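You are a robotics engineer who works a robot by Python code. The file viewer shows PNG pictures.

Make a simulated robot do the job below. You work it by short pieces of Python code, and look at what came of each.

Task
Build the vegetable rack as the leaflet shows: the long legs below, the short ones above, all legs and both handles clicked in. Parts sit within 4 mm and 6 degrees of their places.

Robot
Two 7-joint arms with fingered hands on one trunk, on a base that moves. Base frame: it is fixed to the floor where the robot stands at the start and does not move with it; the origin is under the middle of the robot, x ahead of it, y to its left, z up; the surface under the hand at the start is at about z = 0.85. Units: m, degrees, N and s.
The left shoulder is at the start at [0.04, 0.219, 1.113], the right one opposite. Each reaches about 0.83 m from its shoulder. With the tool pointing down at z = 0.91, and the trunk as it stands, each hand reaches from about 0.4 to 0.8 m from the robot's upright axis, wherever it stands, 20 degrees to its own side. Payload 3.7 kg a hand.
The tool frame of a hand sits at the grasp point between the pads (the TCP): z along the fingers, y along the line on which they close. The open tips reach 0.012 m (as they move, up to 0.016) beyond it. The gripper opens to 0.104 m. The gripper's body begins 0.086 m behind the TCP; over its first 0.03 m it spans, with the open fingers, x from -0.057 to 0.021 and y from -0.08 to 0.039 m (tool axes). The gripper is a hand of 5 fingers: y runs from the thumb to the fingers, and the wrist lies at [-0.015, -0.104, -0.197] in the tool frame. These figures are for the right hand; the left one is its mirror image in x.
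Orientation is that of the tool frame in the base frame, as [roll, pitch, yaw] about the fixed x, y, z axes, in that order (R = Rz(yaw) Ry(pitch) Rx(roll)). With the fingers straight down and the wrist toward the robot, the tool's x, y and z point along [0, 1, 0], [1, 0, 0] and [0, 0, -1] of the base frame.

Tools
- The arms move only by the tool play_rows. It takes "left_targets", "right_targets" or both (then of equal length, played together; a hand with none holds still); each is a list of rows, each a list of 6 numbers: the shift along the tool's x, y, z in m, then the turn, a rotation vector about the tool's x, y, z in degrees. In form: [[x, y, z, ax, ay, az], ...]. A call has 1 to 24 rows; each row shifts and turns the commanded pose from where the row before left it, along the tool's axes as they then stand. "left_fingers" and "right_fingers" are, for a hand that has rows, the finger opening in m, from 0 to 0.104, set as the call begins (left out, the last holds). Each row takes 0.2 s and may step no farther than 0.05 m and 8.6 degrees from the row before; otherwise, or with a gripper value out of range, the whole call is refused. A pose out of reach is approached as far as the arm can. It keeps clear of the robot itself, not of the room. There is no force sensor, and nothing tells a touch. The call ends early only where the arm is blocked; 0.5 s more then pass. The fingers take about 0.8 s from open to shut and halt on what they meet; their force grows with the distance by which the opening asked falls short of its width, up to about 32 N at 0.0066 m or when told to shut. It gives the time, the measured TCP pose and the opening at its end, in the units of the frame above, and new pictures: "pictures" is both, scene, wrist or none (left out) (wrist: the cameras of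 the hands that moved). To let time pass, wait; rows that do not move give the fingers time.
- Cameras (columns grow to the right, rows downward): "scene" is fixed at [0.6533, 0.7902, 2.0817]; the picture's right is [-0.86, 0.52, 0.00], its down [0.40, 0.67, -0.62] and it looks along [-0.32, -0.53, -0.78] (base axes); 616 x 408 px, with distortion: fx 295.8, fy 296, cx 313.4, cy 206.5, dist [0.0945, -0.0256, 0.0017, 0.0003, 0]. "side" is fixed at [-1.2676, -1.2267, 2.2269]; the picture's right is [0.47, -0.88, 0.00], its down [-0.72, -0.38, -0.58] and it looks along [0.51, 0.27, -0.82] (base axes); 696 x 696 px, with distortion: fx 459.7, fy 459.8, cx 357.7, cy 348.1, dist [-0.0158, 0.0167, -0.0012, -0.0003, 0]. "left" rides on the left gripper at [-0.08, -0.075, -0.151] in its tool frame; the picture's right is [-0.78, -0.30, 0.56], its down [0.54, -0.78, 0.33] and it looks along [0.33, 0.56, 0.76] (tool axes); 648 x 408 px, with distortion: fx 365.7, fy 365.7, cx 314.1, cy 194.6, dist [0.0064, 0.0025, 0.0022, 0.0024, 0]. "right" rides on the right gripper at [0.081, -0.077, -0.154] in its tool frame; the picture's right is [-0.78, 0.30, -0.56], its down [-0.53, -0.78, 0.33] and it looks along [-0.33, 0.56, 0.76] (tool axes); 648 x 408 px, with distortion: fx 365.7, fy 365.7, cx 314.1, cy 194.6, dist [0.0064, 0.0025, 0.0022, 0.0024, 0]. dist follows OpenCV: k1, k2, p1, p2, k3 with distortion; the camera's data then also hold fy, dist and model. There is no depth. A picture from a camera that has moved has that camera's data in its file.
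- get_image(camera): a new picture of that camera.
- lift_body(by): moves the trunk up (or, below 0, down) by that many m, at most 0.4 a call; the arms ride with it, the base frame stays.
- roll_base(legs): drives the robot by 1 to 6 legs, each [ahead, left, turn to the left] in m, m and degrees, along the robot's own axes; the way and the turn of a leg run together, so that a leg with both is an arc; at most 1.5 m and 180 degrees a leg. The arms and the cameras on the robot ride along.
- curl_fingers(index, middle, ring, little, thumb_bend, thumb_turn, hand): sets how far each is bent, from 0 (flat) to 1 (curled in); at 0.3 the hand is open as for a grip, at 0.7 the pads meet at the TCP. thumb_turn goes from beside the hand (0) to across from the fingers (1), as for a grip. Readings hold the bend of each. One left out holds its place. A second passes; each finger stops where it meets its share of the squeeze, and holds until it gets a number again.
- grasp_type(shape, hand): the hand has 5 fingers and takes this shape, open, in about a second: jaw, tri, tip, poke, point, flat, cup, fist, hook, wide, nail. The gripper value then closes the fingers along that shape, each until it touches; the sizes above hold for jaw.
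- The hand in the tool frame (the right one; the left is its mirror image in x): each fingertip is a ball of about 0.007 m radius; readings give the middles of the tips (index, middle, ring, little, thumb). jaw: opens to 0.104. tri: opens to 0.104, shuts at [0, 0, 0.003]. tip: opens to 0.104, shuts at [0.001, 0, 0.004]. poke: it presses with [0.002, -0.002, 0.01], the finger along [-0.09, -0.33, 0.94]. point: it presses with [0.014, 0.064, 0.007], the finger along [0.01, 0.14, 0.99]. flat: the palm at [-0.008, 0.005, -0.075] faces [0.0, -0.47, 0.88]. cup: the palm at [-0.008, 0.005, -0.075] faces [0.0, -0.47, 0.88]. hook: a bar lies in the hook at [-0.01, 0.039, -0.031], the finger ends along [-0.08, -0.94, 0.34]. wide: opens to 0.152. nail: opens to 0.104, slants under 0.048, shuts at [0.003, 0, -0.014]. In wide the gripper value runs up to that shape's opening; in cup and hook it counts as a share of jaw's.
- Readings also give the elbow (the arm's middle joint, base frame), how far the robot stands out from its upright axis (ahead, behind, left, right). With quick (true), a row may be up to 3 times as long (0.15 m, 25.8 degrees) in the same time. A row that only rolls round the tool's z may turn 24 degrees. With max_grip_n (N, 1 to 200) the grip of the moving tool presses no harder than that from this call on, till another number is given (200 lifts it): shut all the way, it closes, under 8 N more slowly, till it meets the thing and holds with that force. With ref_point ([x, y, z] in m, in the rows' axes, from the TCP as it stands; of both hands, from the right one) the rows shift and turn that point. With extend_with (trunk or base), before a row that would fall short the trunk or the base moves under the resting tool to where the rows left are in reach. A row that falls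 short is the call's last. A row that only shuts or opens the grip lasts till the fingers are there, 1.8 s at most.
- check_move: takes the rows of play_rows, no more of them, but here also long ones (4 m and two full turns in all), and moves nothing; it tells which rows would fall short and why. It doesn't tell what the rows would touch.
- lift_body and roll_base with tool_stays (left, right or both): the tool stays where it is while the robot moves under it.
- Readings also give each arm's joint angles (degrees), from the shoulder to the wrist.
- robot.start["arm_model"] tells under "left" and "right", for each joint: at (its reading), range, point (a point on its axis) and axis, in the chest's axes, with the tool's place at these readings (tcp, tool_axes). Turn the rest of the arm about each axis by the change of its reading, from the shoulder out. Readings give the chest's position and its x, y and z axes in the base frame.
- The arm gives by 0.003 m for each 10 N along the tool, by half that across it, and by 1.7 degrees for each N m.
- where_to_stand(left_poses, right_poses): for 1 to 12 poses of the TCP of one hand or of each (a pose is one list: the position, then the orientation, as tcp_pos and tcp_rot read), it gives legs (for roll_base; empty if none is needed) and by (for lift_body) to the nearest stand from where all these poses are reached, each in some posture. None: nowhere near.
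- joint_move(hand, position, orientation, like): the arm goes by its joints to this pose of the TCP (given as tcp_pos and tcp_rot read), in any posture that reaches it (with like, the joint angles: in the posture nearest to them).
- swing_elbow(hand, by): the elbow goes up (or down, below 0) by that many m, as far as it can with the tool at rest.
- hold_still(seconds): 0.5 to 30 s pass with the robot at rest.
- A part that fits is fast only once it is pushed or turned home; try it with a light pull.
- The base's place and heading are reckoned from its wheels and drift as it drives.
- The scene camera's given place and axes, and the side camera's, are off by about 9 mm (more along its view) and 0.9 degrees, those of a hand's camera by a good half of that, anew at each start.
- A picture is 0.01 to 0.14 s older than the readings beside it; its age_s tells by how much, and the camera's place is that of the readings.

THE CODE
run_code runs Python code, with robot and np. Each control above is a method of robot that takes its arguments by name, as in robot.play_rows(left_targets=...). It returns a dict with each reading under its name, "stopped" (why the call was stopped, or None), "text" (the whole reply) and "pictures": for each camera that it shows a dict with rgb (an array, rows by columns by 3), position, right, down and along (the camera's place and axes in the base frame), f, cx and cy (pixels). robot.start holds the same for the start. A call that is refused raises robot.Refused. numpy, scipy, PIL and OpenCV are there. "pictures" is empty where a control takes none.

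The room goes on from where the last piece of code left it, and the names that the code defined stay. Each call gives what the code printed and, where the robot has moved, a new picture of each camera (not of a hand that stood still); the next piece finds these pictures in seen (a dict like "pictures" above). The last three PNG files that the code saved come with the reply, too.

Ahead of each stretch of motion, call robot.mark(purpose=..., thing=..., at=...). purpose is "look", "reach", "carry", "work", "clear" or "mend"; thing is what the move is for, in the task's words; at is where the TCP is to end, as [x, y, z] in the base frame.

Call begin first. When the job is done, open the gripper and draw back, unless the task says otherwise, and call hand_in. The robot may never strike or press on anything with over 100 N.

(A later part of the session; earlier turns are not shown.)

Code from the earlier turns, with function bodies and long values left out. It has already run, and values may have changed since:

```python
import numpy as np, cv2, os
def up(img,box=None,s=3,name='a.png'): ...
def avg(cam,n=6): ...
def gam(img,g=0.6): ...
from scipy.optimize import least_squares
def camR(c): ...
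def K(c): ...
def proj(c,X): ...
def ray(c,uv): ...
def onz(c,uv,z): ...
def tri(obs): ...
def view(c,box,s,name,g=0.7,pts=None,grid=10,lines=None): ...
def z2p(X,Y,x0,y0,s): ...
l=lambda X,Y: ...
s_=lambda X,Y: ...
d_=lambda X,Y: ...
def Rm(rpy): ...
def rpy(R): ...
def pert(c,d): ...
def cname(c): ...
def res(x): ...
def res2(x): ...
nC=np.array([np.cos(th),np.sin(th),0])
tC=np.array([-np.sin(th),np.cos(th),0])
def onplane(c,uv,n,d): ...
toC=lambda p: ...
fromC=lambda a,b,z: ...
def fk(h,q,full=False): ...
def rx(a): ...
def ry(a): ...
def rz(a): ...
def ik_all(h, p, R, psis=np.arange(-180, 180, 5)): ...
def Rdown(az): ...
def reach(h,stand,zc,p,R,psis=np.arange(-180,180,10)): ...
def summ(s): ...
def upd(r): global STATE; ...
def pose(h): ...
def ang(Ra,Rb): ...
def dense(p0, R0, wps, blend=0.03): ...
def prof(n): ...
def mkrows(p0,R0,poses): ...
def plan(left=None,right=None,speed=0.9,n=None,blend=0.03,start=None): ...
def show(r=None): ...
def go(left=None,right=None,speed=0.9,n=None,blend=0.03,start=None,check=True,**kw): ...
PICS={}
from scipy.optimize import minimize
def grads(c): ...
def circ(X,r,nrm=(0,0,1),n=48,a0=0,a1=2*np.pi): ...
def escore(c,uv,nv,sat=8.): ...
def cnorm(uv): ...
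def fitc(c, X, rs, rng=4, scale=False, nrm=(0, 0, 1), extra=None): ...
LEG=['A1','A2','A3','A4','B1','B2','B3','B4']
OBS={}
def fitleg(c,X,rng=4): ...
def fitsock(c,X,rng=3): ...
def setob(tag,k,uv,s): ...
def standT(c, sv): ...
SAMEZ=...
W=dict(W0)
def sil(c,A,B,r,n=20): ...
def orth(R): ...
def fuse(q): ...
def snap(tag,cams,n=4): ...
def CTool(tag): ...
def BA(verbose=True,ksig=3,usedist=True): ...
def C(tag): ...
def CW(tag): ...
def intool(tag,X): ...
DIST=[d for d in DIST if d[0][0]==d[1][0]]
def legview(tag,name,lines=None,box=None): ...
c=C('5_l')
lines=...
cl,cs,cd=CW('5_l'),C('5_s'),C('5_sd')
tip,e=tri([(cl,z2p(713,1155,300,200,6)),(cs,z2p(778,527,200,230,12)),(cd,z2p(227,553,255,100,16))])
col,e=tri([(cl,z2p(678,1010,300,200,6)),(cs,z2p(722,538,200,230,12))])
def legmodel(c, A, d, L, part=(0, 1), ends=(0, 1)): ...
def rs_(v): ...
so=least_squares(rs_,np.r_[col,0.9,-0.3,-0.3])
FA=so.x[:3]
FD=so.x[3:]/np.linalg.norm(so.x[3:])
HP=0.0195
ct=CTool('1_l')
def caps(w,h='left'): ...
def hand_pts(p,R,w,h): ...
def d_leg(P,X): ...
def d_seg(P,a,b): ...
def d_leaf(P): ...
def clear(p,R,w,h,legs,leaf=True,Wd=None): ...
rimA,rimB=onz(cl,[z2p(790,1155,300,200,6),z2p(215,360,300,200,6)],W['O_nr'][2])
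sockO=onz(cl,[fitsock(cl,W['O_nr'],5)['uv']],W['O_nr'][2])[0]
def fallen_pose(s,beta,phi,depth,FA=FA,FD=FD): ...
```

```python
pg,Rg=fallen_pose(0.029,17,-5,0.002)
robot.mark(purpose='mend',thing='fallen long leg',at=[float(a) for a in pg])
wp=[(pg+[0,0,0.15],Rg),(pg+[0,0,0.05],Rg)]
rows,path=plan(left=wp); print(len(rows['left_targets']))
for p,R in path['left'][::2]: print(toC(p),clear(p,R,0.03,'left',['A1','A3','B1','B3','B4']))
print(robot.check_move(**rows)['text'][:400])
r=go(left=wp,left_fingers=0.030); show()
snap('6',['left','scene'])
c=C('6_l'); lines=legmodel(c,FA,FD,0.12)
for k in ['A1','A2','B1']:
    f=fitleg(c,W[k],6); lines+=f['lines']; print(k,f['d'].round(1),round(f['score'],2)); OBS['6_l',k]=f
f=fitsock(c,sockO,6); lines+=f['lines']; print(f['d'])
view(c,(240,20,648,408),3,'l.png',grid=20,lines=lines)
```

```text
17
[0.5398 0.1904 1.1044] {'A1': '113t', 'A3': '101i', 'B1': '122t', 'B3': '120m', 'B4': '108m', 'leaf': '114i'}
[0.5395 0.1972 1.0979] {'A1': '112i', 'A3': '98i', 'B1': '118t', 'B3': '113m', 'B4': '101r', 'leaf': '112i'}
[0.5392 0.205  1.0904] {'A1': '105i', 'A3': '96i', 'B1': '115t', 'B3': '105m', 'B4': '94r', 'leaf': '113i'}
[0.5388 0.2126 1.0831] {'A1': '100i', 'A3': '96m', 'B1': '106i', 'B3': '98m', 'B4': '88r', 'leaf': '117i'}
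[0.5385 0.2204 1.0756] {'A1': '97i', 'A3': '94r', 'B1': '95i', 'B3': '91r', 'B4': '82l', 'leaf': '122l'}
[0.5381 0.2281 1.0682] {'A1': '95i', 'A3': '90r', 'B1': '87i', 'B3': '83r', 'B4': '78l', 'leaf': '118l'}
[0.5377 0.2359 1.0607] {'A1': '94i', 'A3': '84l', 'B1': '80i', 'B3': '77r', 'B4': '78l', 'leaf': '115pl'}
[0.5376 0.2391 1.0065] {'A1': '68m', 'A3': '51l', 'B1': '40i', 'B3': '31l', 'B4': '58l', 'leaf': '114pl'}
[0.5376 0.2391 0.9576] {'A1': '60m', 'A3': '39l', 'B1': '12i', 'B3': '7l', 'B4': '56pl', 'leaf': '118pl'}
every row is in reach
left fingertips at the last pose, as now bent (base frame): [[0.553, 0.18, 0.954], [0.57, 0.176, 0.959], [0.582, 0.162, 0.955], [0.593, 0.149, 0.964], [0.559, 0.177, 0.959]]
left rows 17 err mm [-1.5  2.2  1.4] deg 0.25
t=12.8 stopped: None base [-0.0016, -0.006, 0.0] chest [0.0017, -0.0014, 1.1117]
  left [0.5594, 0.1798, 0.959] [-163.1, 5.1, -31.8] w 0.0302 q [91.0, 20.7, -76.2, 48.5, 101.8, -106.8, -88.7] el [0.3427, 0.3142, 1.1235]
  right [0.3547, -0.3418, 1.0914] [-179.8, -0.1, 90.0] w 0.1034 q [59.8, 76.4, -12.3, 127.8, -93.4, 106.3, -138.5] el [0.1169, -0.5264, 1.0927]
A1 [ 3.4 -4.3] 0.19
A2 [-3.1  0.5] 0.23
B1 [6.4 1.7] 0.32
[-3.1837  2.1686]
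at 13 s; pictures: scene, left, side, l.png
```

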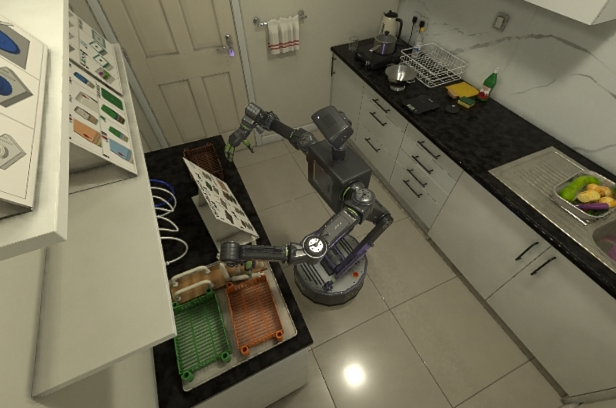

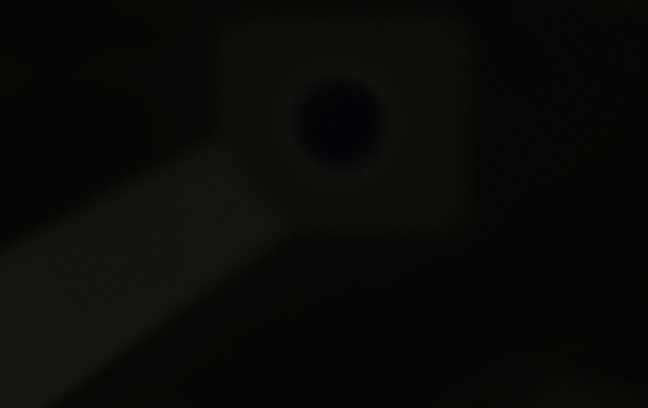

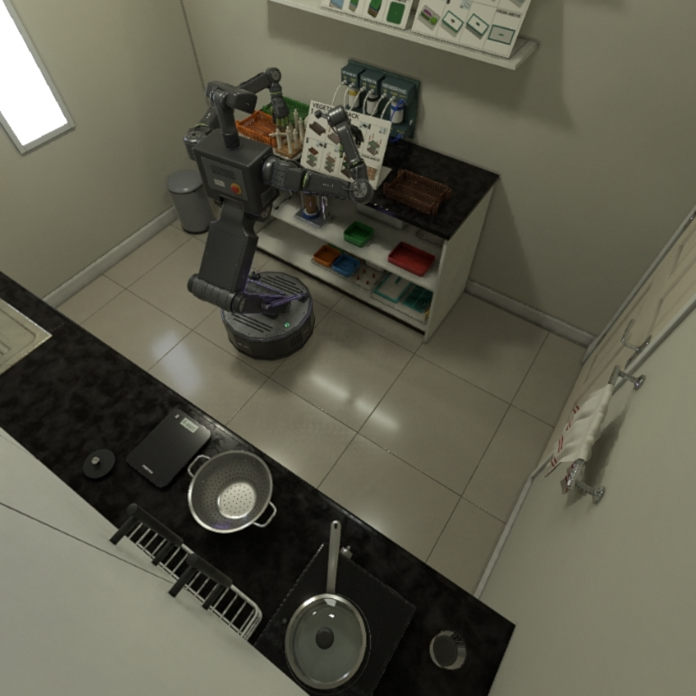

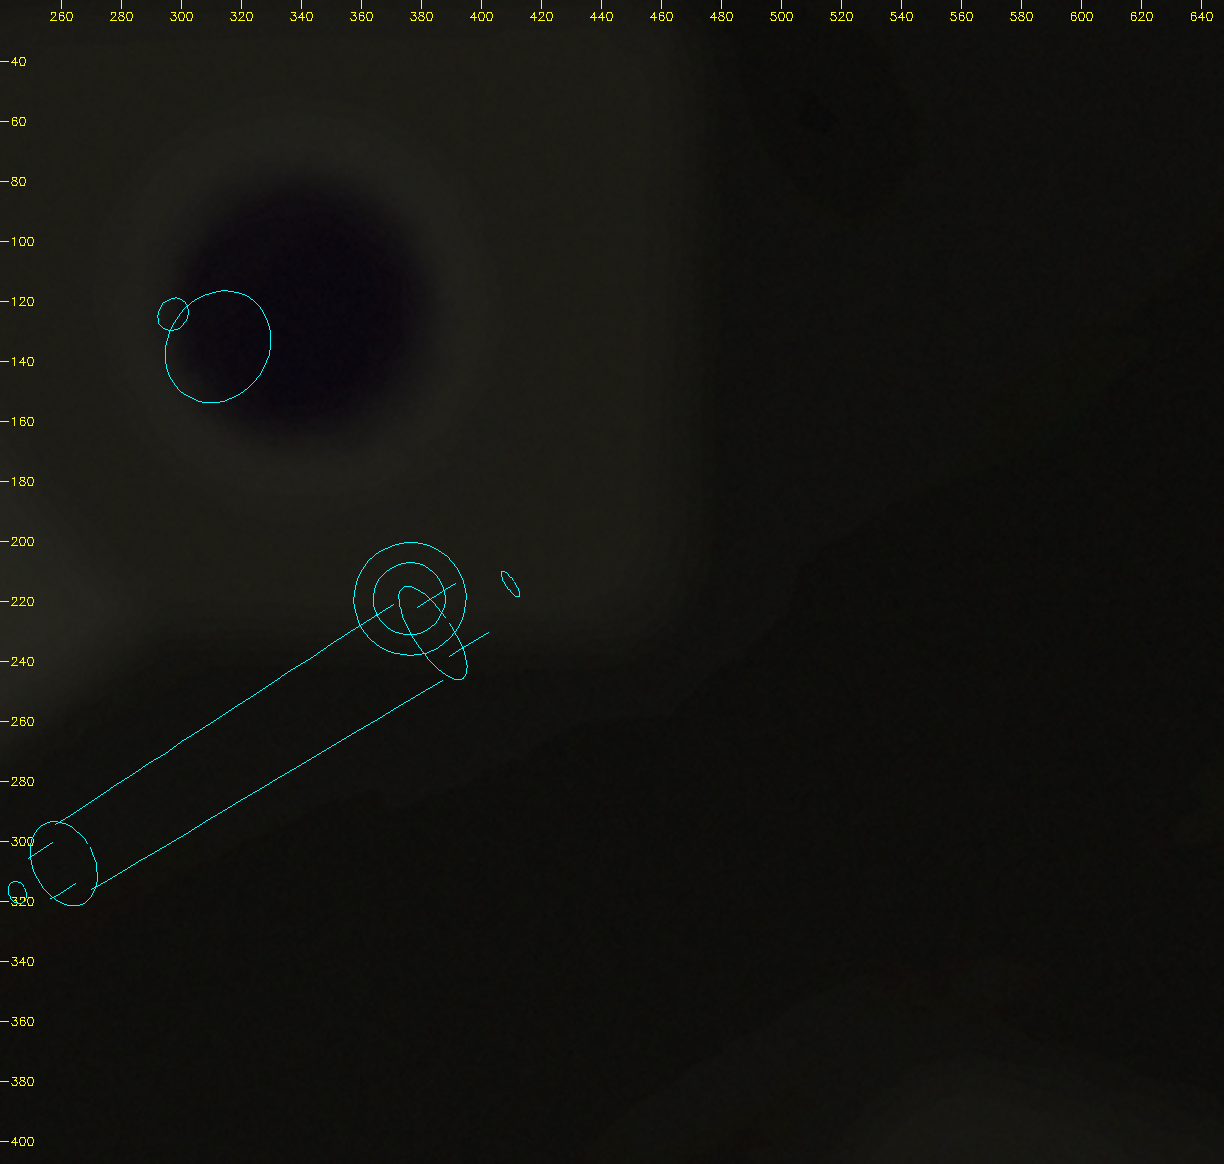

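```python
r=upd(robot.swing_elbow(hand='left',by=0.14)); show()
snap('6',['left','scene'])
c=C('6_l'); lines=legmodel(c,FA,FD,0.12)
for k in ['A1','A2','B1']:
    f=fitleg(c,W[k],6); lines+=f['lines']; print(k,f['d'].round(1),round(f['score'],2)); OBS['6_l',k]=f
f=fitsock(c,sockO,6); lines+=f['lines']; print(f['d']); OBS['6_l','O_nr2']=f
view(c,(200,20,608,408),3,'l.png',grid=20,lines=lines)
```

```text
t=14.8 stopped: None base [-0.0016, -0.006, 0.0] chest [0.0022, -0.0005, 1.1129]
  left [0.5589, 0.1783, 0.9587] [-163.1, 5.1, -31.7] w 0.0302 q [114.9, 12.1, -143.8, 48.3, 159.8, -86.6, -106.1] el [0.3304, 0.2761, 1.2271]
  right [0.3552, -0.3415, 1.0909] [-179.8, -0.1, 90.0] w 0.1034 q [59.7, 76.4, -12.4, 127.8, -93.4, 106.1, -138.5] el [0.1182, -0.5271, 1.0912]
A1 [ 3.3 -4.5] 1.65
A2 [ 3.1 -6.2] 0.52
B1 [ 2.6 -5.5] 1.46
[ 2.2876 -6.1958]
at 15 s; pictures: scene, side, l.png
```

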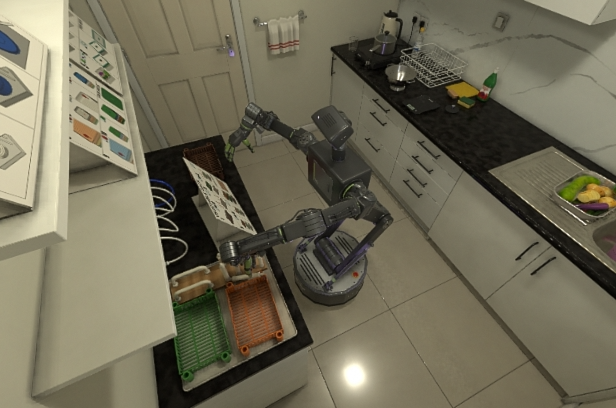

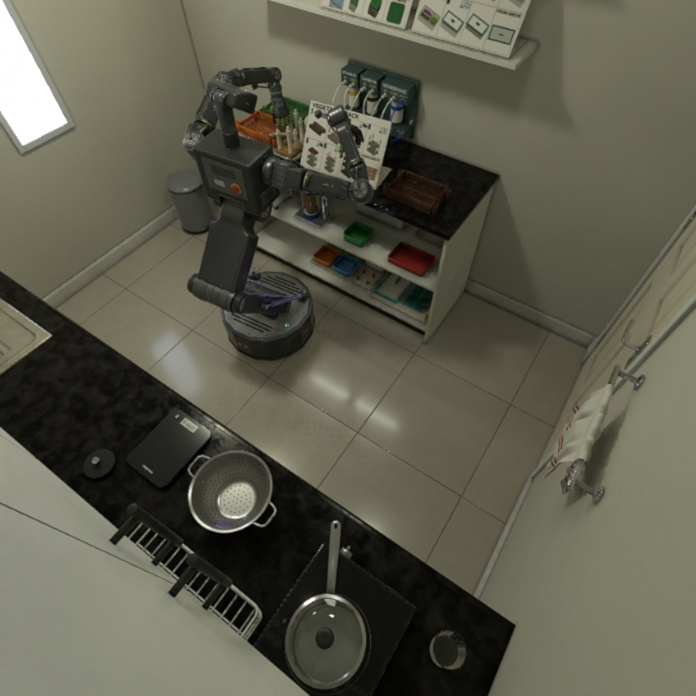

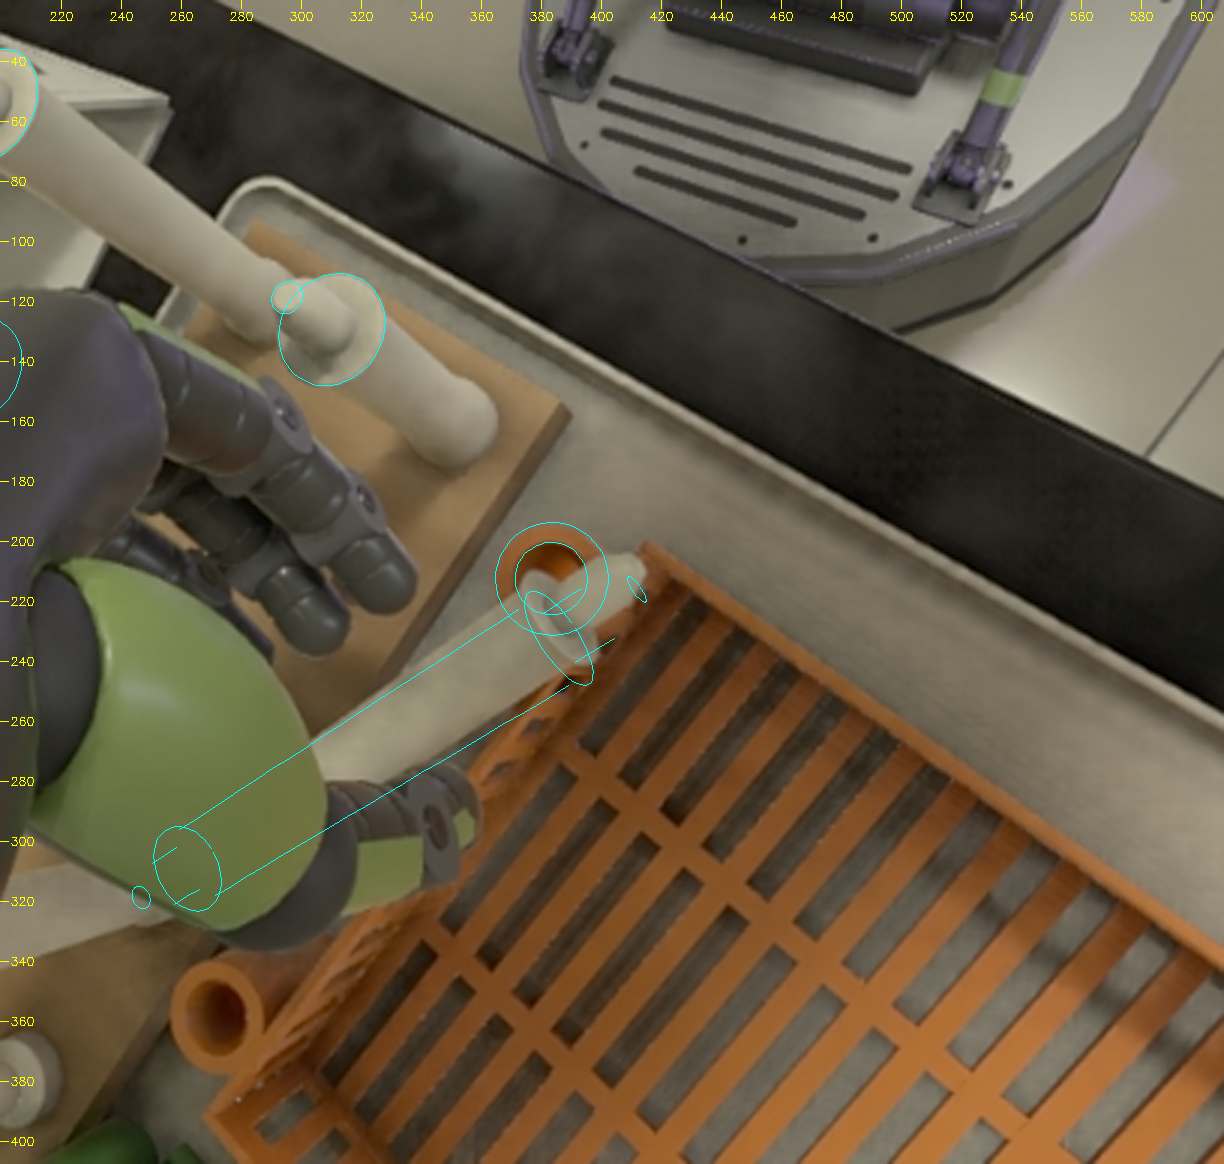

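```python
c=C('6_l')
for k in('A1','B1'): setob('6_l',k,OBS['6_l',k]['uv'],0.3)
setob('6_l','O_nr2',OBS['6_l','O_nr2']['uv'],0.4); W['O_nr2']=sockO.copy()
f=fitsock(CW('5_l'),W['O_nr'],5); setob('5_l','O_nr2',f['uv'],0.4)
f=fitsock(CW('5_l'),W['O_fr'],5); setob('5_l','O_fr2',f['uv'],0.3); W['O_fr2']=onz(CW('5_l'),[f['uv']],W['O_fr'][2])[0]
X=onz(c,[z2p(218,1017,200,20,3)],W['O_fr'][2])[0]; f=fitsock(c,X,3); setob('6_l','O_fr2',f['uv'],0.3); print(f['d'],f['score'])
SAMEZ[2]+=['O_nr2','O_fr2']; DIST.append(('O_nr2','O_fr2',0.13))
setob('6_l','ftip',z2p(638,565,200,20,3),0.6); setob('5_l','ftip',z2p(713,1158,300,200,6),0.6); setob('5_s','ftip',z2p(778,527,200,230,12),0.6); W['ftip']=FA-FD*HP
setob('6_l','fcol',z2p(560,617,200,20,3),0.6); setob('5_l','fcol',z2p(678,1012,300,200,6),0.6); W['fcol']=FA.copy()
o=BA(ksig=5)
for k in ['A1','B1','B3','B4','O_nr2','O_fr2','ftip','fcol','hole']: print(k,W[k],toC(W[k]))
def fitrod(cams,A,d,L,part=(0.02,0.98),rng=0.004,masks=None,pri=None):
    # edge fit of a whole leg in several cameras
    u=np.cross(d,[0.1,0.2,1]); u/=np.linalg.norm(u); v=np.cross(d,u)
    def par(x): 
        a=A+u*x[0]+v*x[1]+d*x[4]; b=A+d*L+u*x[2]+v*x[3]+d*x[4]; e=(b-a)/np.linalg.norm(b-a); return a,e
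    def sc(x):
        a,e=par(x*0.001); s=0
        for c,pt,ends,wt in cams:
            for i,l_ in enumerate(legmodel(c,a,e,L,pt,ends)):
                n_=cnorm(l_) if len(l_)==48 else cnorm(l_)[2]
                s+=wt*escore(c,l_,n_).mean()*(1 if i<2 else 0.4 if len(l_)==48 else 0.2)
        return -s
    o=minimize(sc,np.zeros(5),method='Nelder-Mead',options=dict(initial_simplex=np.vstack([np.zeros(5),np.eye(5)*1.0]),xatol=0.02,fatol=1e-4,maxfev=1500))
    return par(o.x*0.001)+(o.x,)
cl,c6,cs=CW('5_l'),CW('6_l'),C('5_s')
FA2,FD2,xx=fitrod([(cl,(0.02,0.85),(0,),1),(c6,(0.02,0.42),(0,),1),(cs,(0.02,0.98),(0,1),0.5)],W['fcol'],FD,0.12); print(xx,toC(FA2),toC(FD2))
view(c6,(280,170,450,320),7,'l.png',grid=20,lines=legmodel(c6,FA2,FD2,0.12))
view(cl,(330,230,470,408),6,'l5.png',grid=20,lines=legmodel(cl,FA2,FD2,0.12))
```

```text
[-0.7378  0.0556] 1.7371059606584744
left [ -3.3   5.5 -12.8] [-0.22 -0.48 -0.36] +- [1.  0.9 1.7] [0.12 0.16 0.21]
right [-0.  -0.9 -7.5] [ 0.02  0.03 -0.08] +- [2.2 2.2 3.4] [0.31 0.31 0.36]
0_l 18 rms 0.21 worst O_fr [-0.6  0.3] pose noise [-0.3 -0.3  0. ] [-0.    0.01 -0.  ]
0_r 3 rms 0.11 worst br_nl [-0.2  0. ] pose noise [-0.  0.  0.] [-0.  0.  0.]
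1_l 9 rms 0.12 worst A1 [-0.2 -0.3] pose noise [ 0.4 -0.1 -0.3] [-0.01  0.03  0.01]
2_l 5 rms 0.14 worst A3 [-0.3  0. ] pose noise [-0.   0.2 -0. ] [-0.04 -0.06  0.01]
5_l 10 rms 0.10 worst O_fr2 [0.3 0.1] pose noise [-0.   0.2 -0.1] [ 0.02  0.04 -0.  ]
6_l 6 rms 0.07 worst O_nr2 [-0.2  0.1] pose noise [ 0.  -0.1  0.4] [-0.03 -0.03 -0.01]
A1 [0.4971 0.0661 1.0096] [0.4866 0.1211 1.0096]
B1 [0.5046 0.1356 0.9746] [0.4863 0.191  0.9746]
B3 [0.6041 0.1247 0.9746] [0.5864 0.1912 0.9746]
B4 [0.654  0.1177 1.0096] [0.6368 0.1899 1.0096]
O_nr2 [0.5282 0.1845 0.9022] [0.5043 0.2423 0.9022]
O_fr2 [0.6566 0.1638 0.9025] [0.6343 0.2359 0.9025]
ftip [0.5174 0.2029 0.9191] [0.4915 0.2593 0.9191]
fcol [0.5342 0.1931 0.914 ] [0.5093 0.2514 0.914 ]
hole [0.5544 0.1301 0.8699] [0.5364 0.1911 0.8699]
[-0.0094 -0.1339 -3.8165  3.4877 -1.0862] [0.5084 0.2519 0.9144] [ 0.8856 -0.3897 -0.2528]
at 15 s; pictures: l.png, l5.png
```

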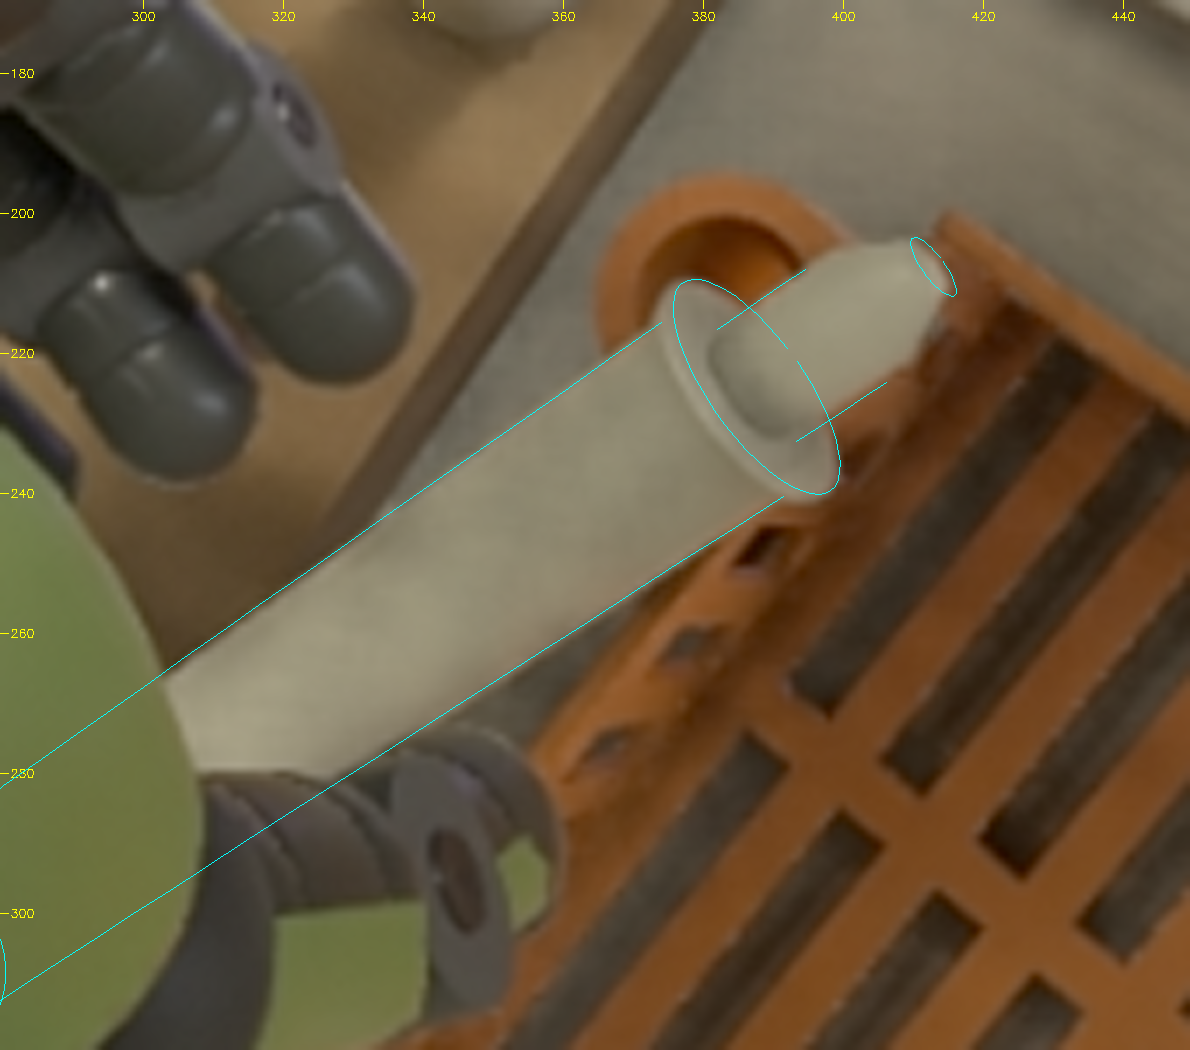

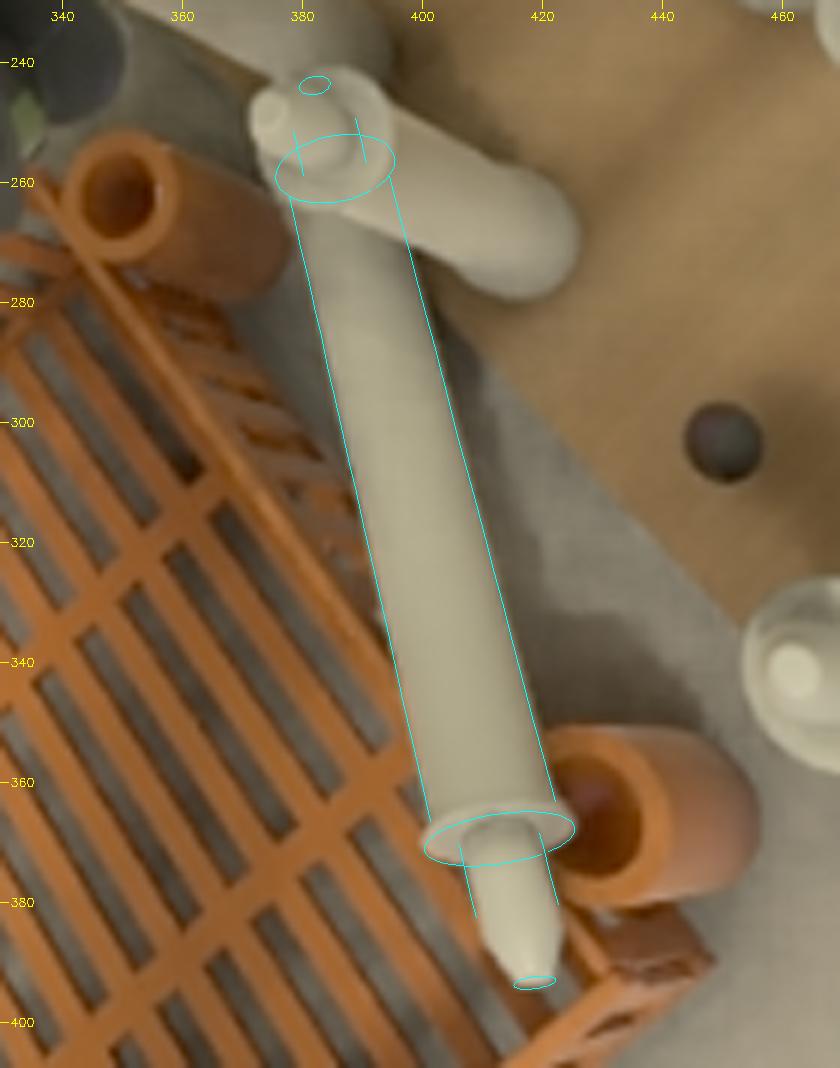

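```python
ct=CTool('6_l'); print('cam in tool',ct['position'])
ft=np.array(PICS['6_l']['state']['left_fingertips']); print(ft)
def ball(c,X,r): return proj(c,circ(X,r,np.array(X)-c['position']))
view(ct,(270,170,380,330),8,'l.png',grid=20,lines=[ball(ct,X,0.007) for X in ft[[0,1,4]]],g=0.55)
FA=FA2+FD2*0.001; FD=FD2
rimA,rimB=onz(cl,[z2p(790,1155,300,200,6),z2p(215,360,300,200,6)],W['O_nr2'][2]); sockO=W['O_nr2']
print(toC(rimA),toC(rimB),toC(onz(c6,[z2p(650,545,200,20,3),z2p(208,1113,200,20,3)],W['O_nr2'][2])))
for s in(0.026,0.029,0.032):
  for beta in(13,17):
    for phi in(-8,-5):
        p,R=fallen_pose(s,beta,phi,0.002,FA,FD)
        T=p+np.array([[-0.0057,0.0155,0.004],[0.011,0.0155,0.004],[0,-0.0165,0.003]])@R.T
        rim=(d_seg(T[2:],rimA-[0,0,.002],rimB-[0,0,.002])-0.002-0.008)[0]
        so_=np.hypot(max(np.linalg.norm(T[0,:2]-sockO[:2])-0.0125,0),T[0,2]-sockO[2])-0.007
        print(s,beta,phi,'thumb-rim %.1f index-sock %.1f'%(rim*1000,so_*1000),clear(p,R,0.030,'left',['B1','B3','B4'],False),'legdir',(R.T@FD).round(2))
```

```text
cam in tool [-0.0785 -0.0858 -0.1609]
[[-0.0067  0.0219  0.0036]
 [ 0.0104  0.0225  0.0041]
 [ 0.0282  0.0231  0.0001]
 [ 0.0419  0.0252 -0.0118]
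 [-0.0001 -0.0226  0.0024]]
[0.4878 0.2553 0.9022] [0.6504 0.2468 0.9022] [[0.4863 0.2561 0.9022]
 [0.6525 0.2471 0.9022]]
0.026 13 -8 thumb-rim 0.3 index-sock 0.4 {'B1': '7i', 'B3': '1pl', 'B4': '37pl'} legdir [0.99 0.03 0.11]
0.026 13 -5 thumb-rim 0.3 index-sock 0.7 {'B1': '6i', 'B3': '5pl', 'B4': '42pl'} legdir [0.99 0.04 0.16]
0.026 17 -8 thumb-rim 1.2 index-sock 0.2 {'B1': '5i', 'B3': '3pl', 'B4': '39pl'} legdir [0.99 0.03 0.11]
0.026 17 -5 thumb-rim 1.3 index-sock 0.6 {'B1': '4i', 'B3': '7pl', 'B4': '44pl'} legdir [0.99 0.05 0.16]
0.029 13 -8 thumb-rim -0.8 index-sock 3.3 {'B1': '9i', 'B3': '-1pl', 'B4': '34pl'} legdir [0.99 0.03 0.11]
0.029 13 -5 thumb-rim -0.8 index-sock 3.6 {'B1': '8i', 'B3': '2pl', 'B4': '39pl'} legdir [0.99 0.04 0.16]
0.029 17 -8 thumb-rim 0.2 index-sock 3.2 {'B1': '7i', 'B3': '1pl', 'B4': '36pl'} legdir [0.99 0.03 0.11]
0.029 17 -5 thumb-rim 0.3 index-sock 3.5 {'B1': '6i', 'B3': '5pl', 'B4': '41pl'} legdir [0.99 0.05 0.16]
0.032 13 -8 thumb-rim -1.8 index-sock 6.2 {'B1': '11i', 'B3': '-2pl', 'B4': '31pl'} legdir [0.99 0.03 0.11]
0.032 13 -5 thumb-rim -1.8 index-sock 6.5 {'B1': '10i', 'B3': '0pl', 'B4': '36pl'} legdir [0.99 0.04 0.16]
0.032 17 -8 thumb-rim -0.7 index-sock 6.1 {'B1': '10i', 'B3': '-0pl', 'B4': '33pl'} legdir [0.99 0.03 0.11]
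0.032 17 -5 thumb-rim -0.7 index-sock 6.5 {'B1': '8i', 'B3': '3pl', 'B4': '38pl'} legdir [0.99 0.05 0.16]
at 15 s; pictures: l.png
```

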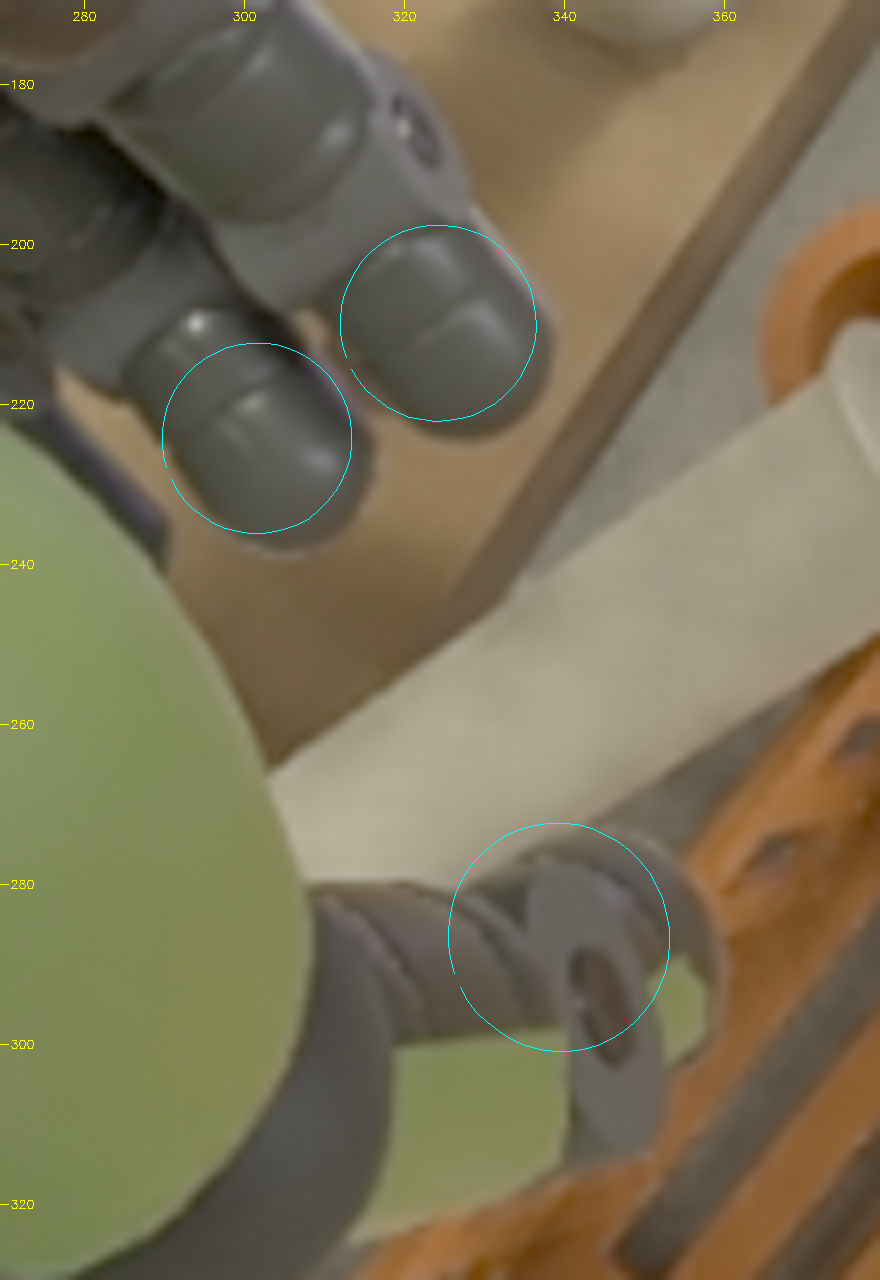

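```python
def tcpW(tag):
    cw=CW(tag); ct=CTool(tag); R=camR(cw)@camR(ct).T; return cw['position']-R@ct['position'],R
pg,Rg=fallen_pose(0.028,17,-5,0.0012,FA,FD)
st6=tcpW('6_l'); print(st6[0],pg)
r=go(left=[(pg+[0,0,0.03],Rg),(pg,Rg)],n=5,blend=0.01,start={'left':st6}); show(); print(r['left_fingertips'])
snap('7',['left'])
c=C('7_l')
for k in ['B1']:
    f=fitleg(c,W[k],5); print(k,f['d'].round(1),round(f['score'],2)); setob('7_l',k,f['uv'],0.3)
for k in ['O_nr2','O_fr2']:
    f=fitsock(c,W[k],5); print(k,f['d'].round(1),round(f['score'],2)); setob('7_l',k,f['uv'],0.4)
view(c,(200,60,480,360),4,'l.png',grid=20,lines=legmodel(c,FA,FD,0.12))
```

```text
[0.5588 0.1782 0.959 ] [0.5574 0.1789 0.9092]
left rows 5 err mm [2.3 1.2 1.1] deg 0.26
t=16.1 stopped: None base [-0.0016, -0.006, 0.0] chest [0.0025, 0.0, 1.1124]
  left [0.5597, 0.1801, 0.9103] [-163.2, 4.9, -30.3] w 0.0302 q [109.5, 14.9, -138.4, 51.0, 153.0, -81.2, -103.3] el [0.3358, 0.2878, 1.2025]
  right [0.3554, -0.341, 1.091] [-179.8, -0.1, 90.0] w 0.1034 q [59.8, 76.4, -12.4, 127.8, -93.4, 106.2, -138.5] el [0.1204, -0.5261, 1.092]
[[-0.0067, 0.0219, 0.0036], [0.0104, 0.0225, 0.0041], [0.0282, 0.0231, 0.0001], [0.0419, 0.0252, -0.0118], [-0.0001, -0.0226, 0.0024]]
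B1 [ 0.2 -0.2] 1.45
O_nr2 [0.2 0.2] 1.15
O_fr2 [0.3 1.4] 1.59
at 16 s; pictures: scene, left, side, l.png
```

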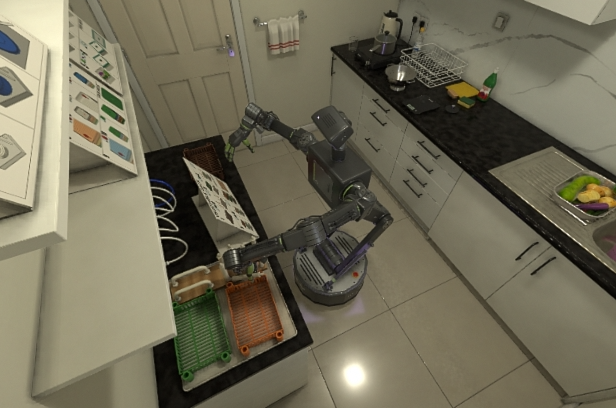

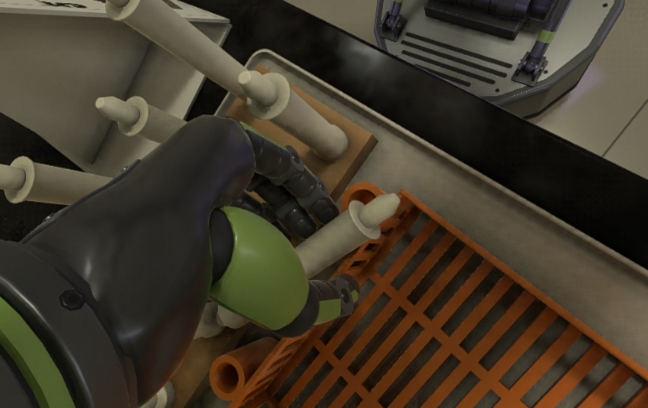

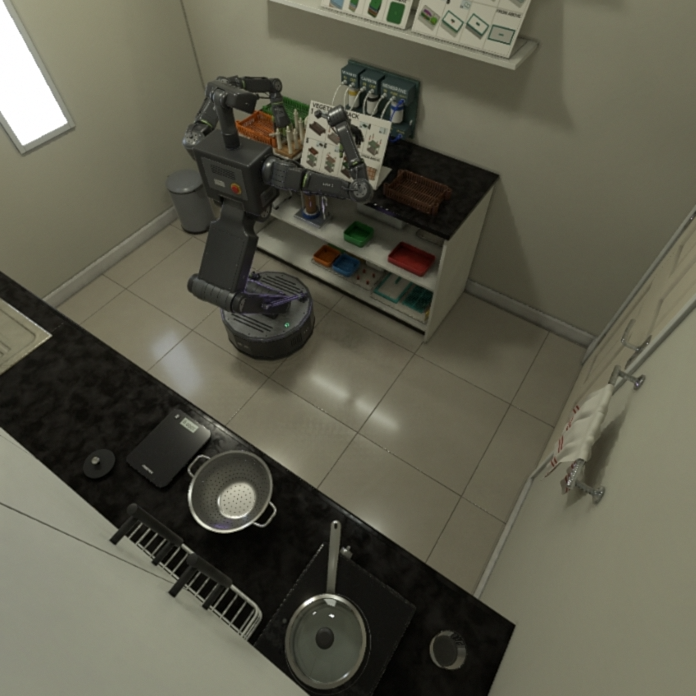

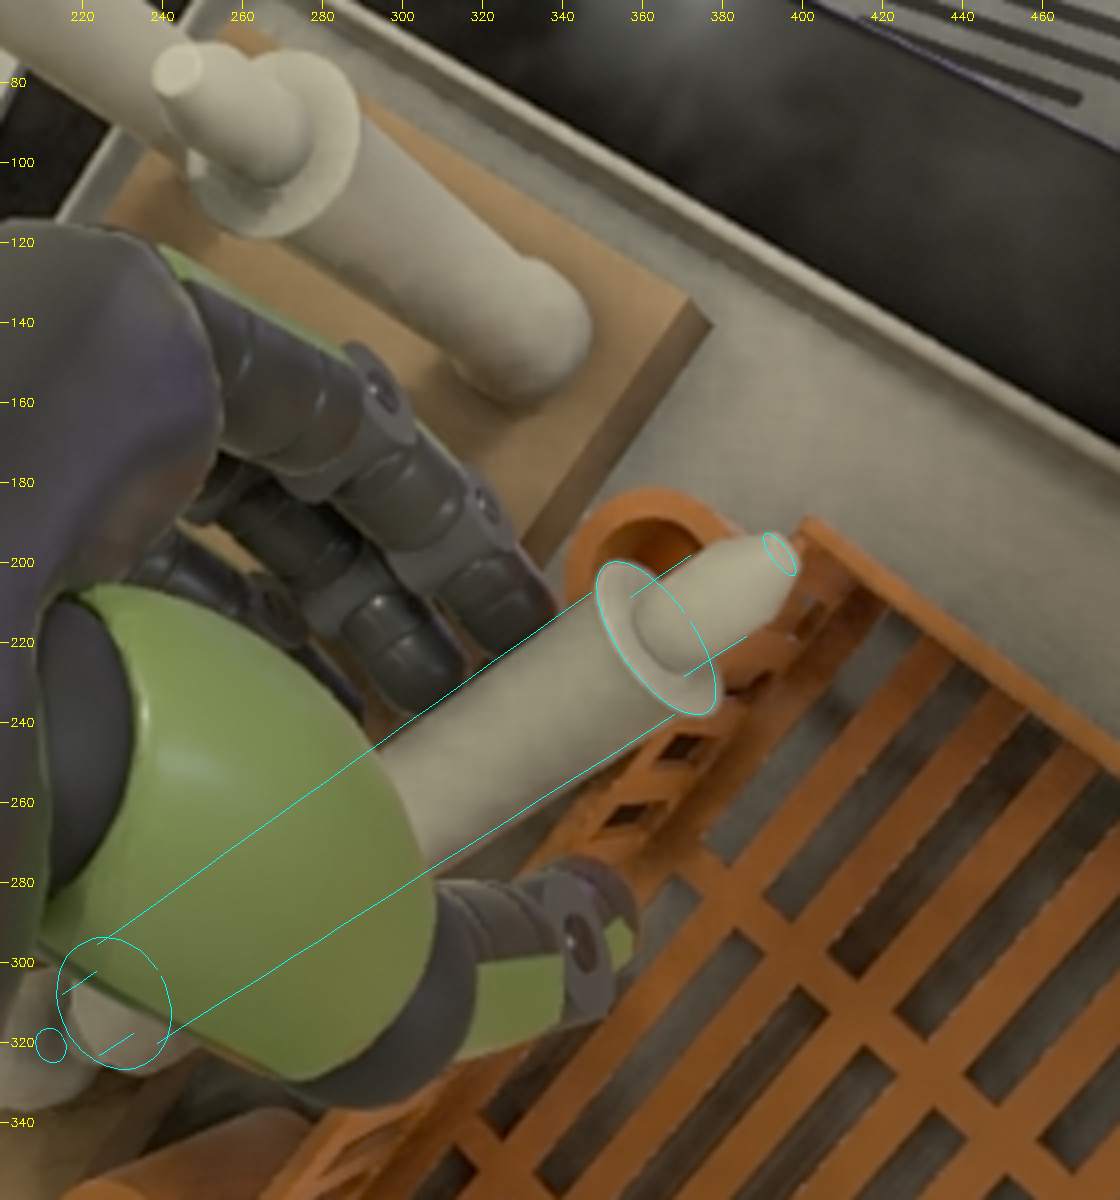

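```python
o=BA(ksig=5,verbose=False)
a=intool('7_l',FA); b=intool('7_l',FA+FD*0.12); print(a,b)
for x_ in(-0.006,0,0.011,0.027): print(x_,a+(b-a)*(x_-a[0])/(b[0]-a[0]))
p,R=tcpW('7_l'); T=p+np.array([[0,-0.0226,0.0024],[0,-0.0165,0.003]])@R.T
print('thumb-rim',d_seg(T,rimA-[0,0,.002],rimB-[0,0,.002])-0.002-0.008,toC(T))
print(clear(p,R,0.030,'left',['B1','B3','B4'],False))
```

```text
[-0.0281  0.0004 -0.0022] [0.0901 0.006  0.0172]
-0.006 [-0.006   0.0014  0.0014]
0 [0.     0.0017 0.0024]
0.011 [0.011  0.0022 0.0042]
0.027 [0.027  0.003  0.0068]
thumb-rim [0.0065 0.002 ] [[0.5445 0.2614 0.9139]
 [0.5421 0.2563 0.9116]]
{'B1': '6i', 'B3': '5pl', 'B4': '41pl'}
at 16 s; pictures: none, as the robot has not moved
```

```python
r=upd(robot.play_rows(left_targets=[[0,0.001,0.002,0,0,0]]))
r=upd(robot.play_rows(left_targets=[[0]*6],left_fingers=0.0145,max_grip_n=12)); print(r['left_gripper_width'],r['left_fingertips'],r['left_bend'])
snap('8',['left'],2)
p,R=pose('left')
back=-np.r_[FD[:2],0]/np.linalg.norm(FD[:2])
if r['left_gripper_width']>0.0135:
    r=go(left=[(p+back*0.006+[0,0,0.02],R)],n=4); print(r['left_gripper_width'],r['left_fingertips'],r['left_bend'])
    snap('9',['left'],2)
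    a=intool('7_l',FA); b=intool('7_l',FA+FD*0.12)
    for t in('8_l','9_l'): view(CTool(t),(180,150,420,360),4,t+'.png',grid=20,lines=legmodel(CTool(t),a-[0,0.001,0.002],(b-a)/0.12,0.12))
```

```text
0.0158 [[-0.0062, 0.0128, 0.0027], [0.0112, 0.0135, 0.0028], [0.0286, 0.0116, 0.0002], [0.043, 0.012, -0.0118], [-0.0013, -0.014, 0.0016]] [0.67, 0.66, 0.67, 0.68, 0.64, 1.0]
left rows 4 err mm [ 0.8 -0.  -0.4] deg 0.67
0.0151 [[-0.0059, 0.0131, 0.0031], [0.0111, 0.0138, 0.0045], [0.0272, 0.0119, 0.0005], [0.0434, 0.0096, -0.0121], [-0.0003, -0.0149, 0.0024]] [0.66, 0.65, 0.66, 0.69, 0.64, 1.0]
at 19 s; pictures: scene, left, side, 8_l.png, 9_l.png
```

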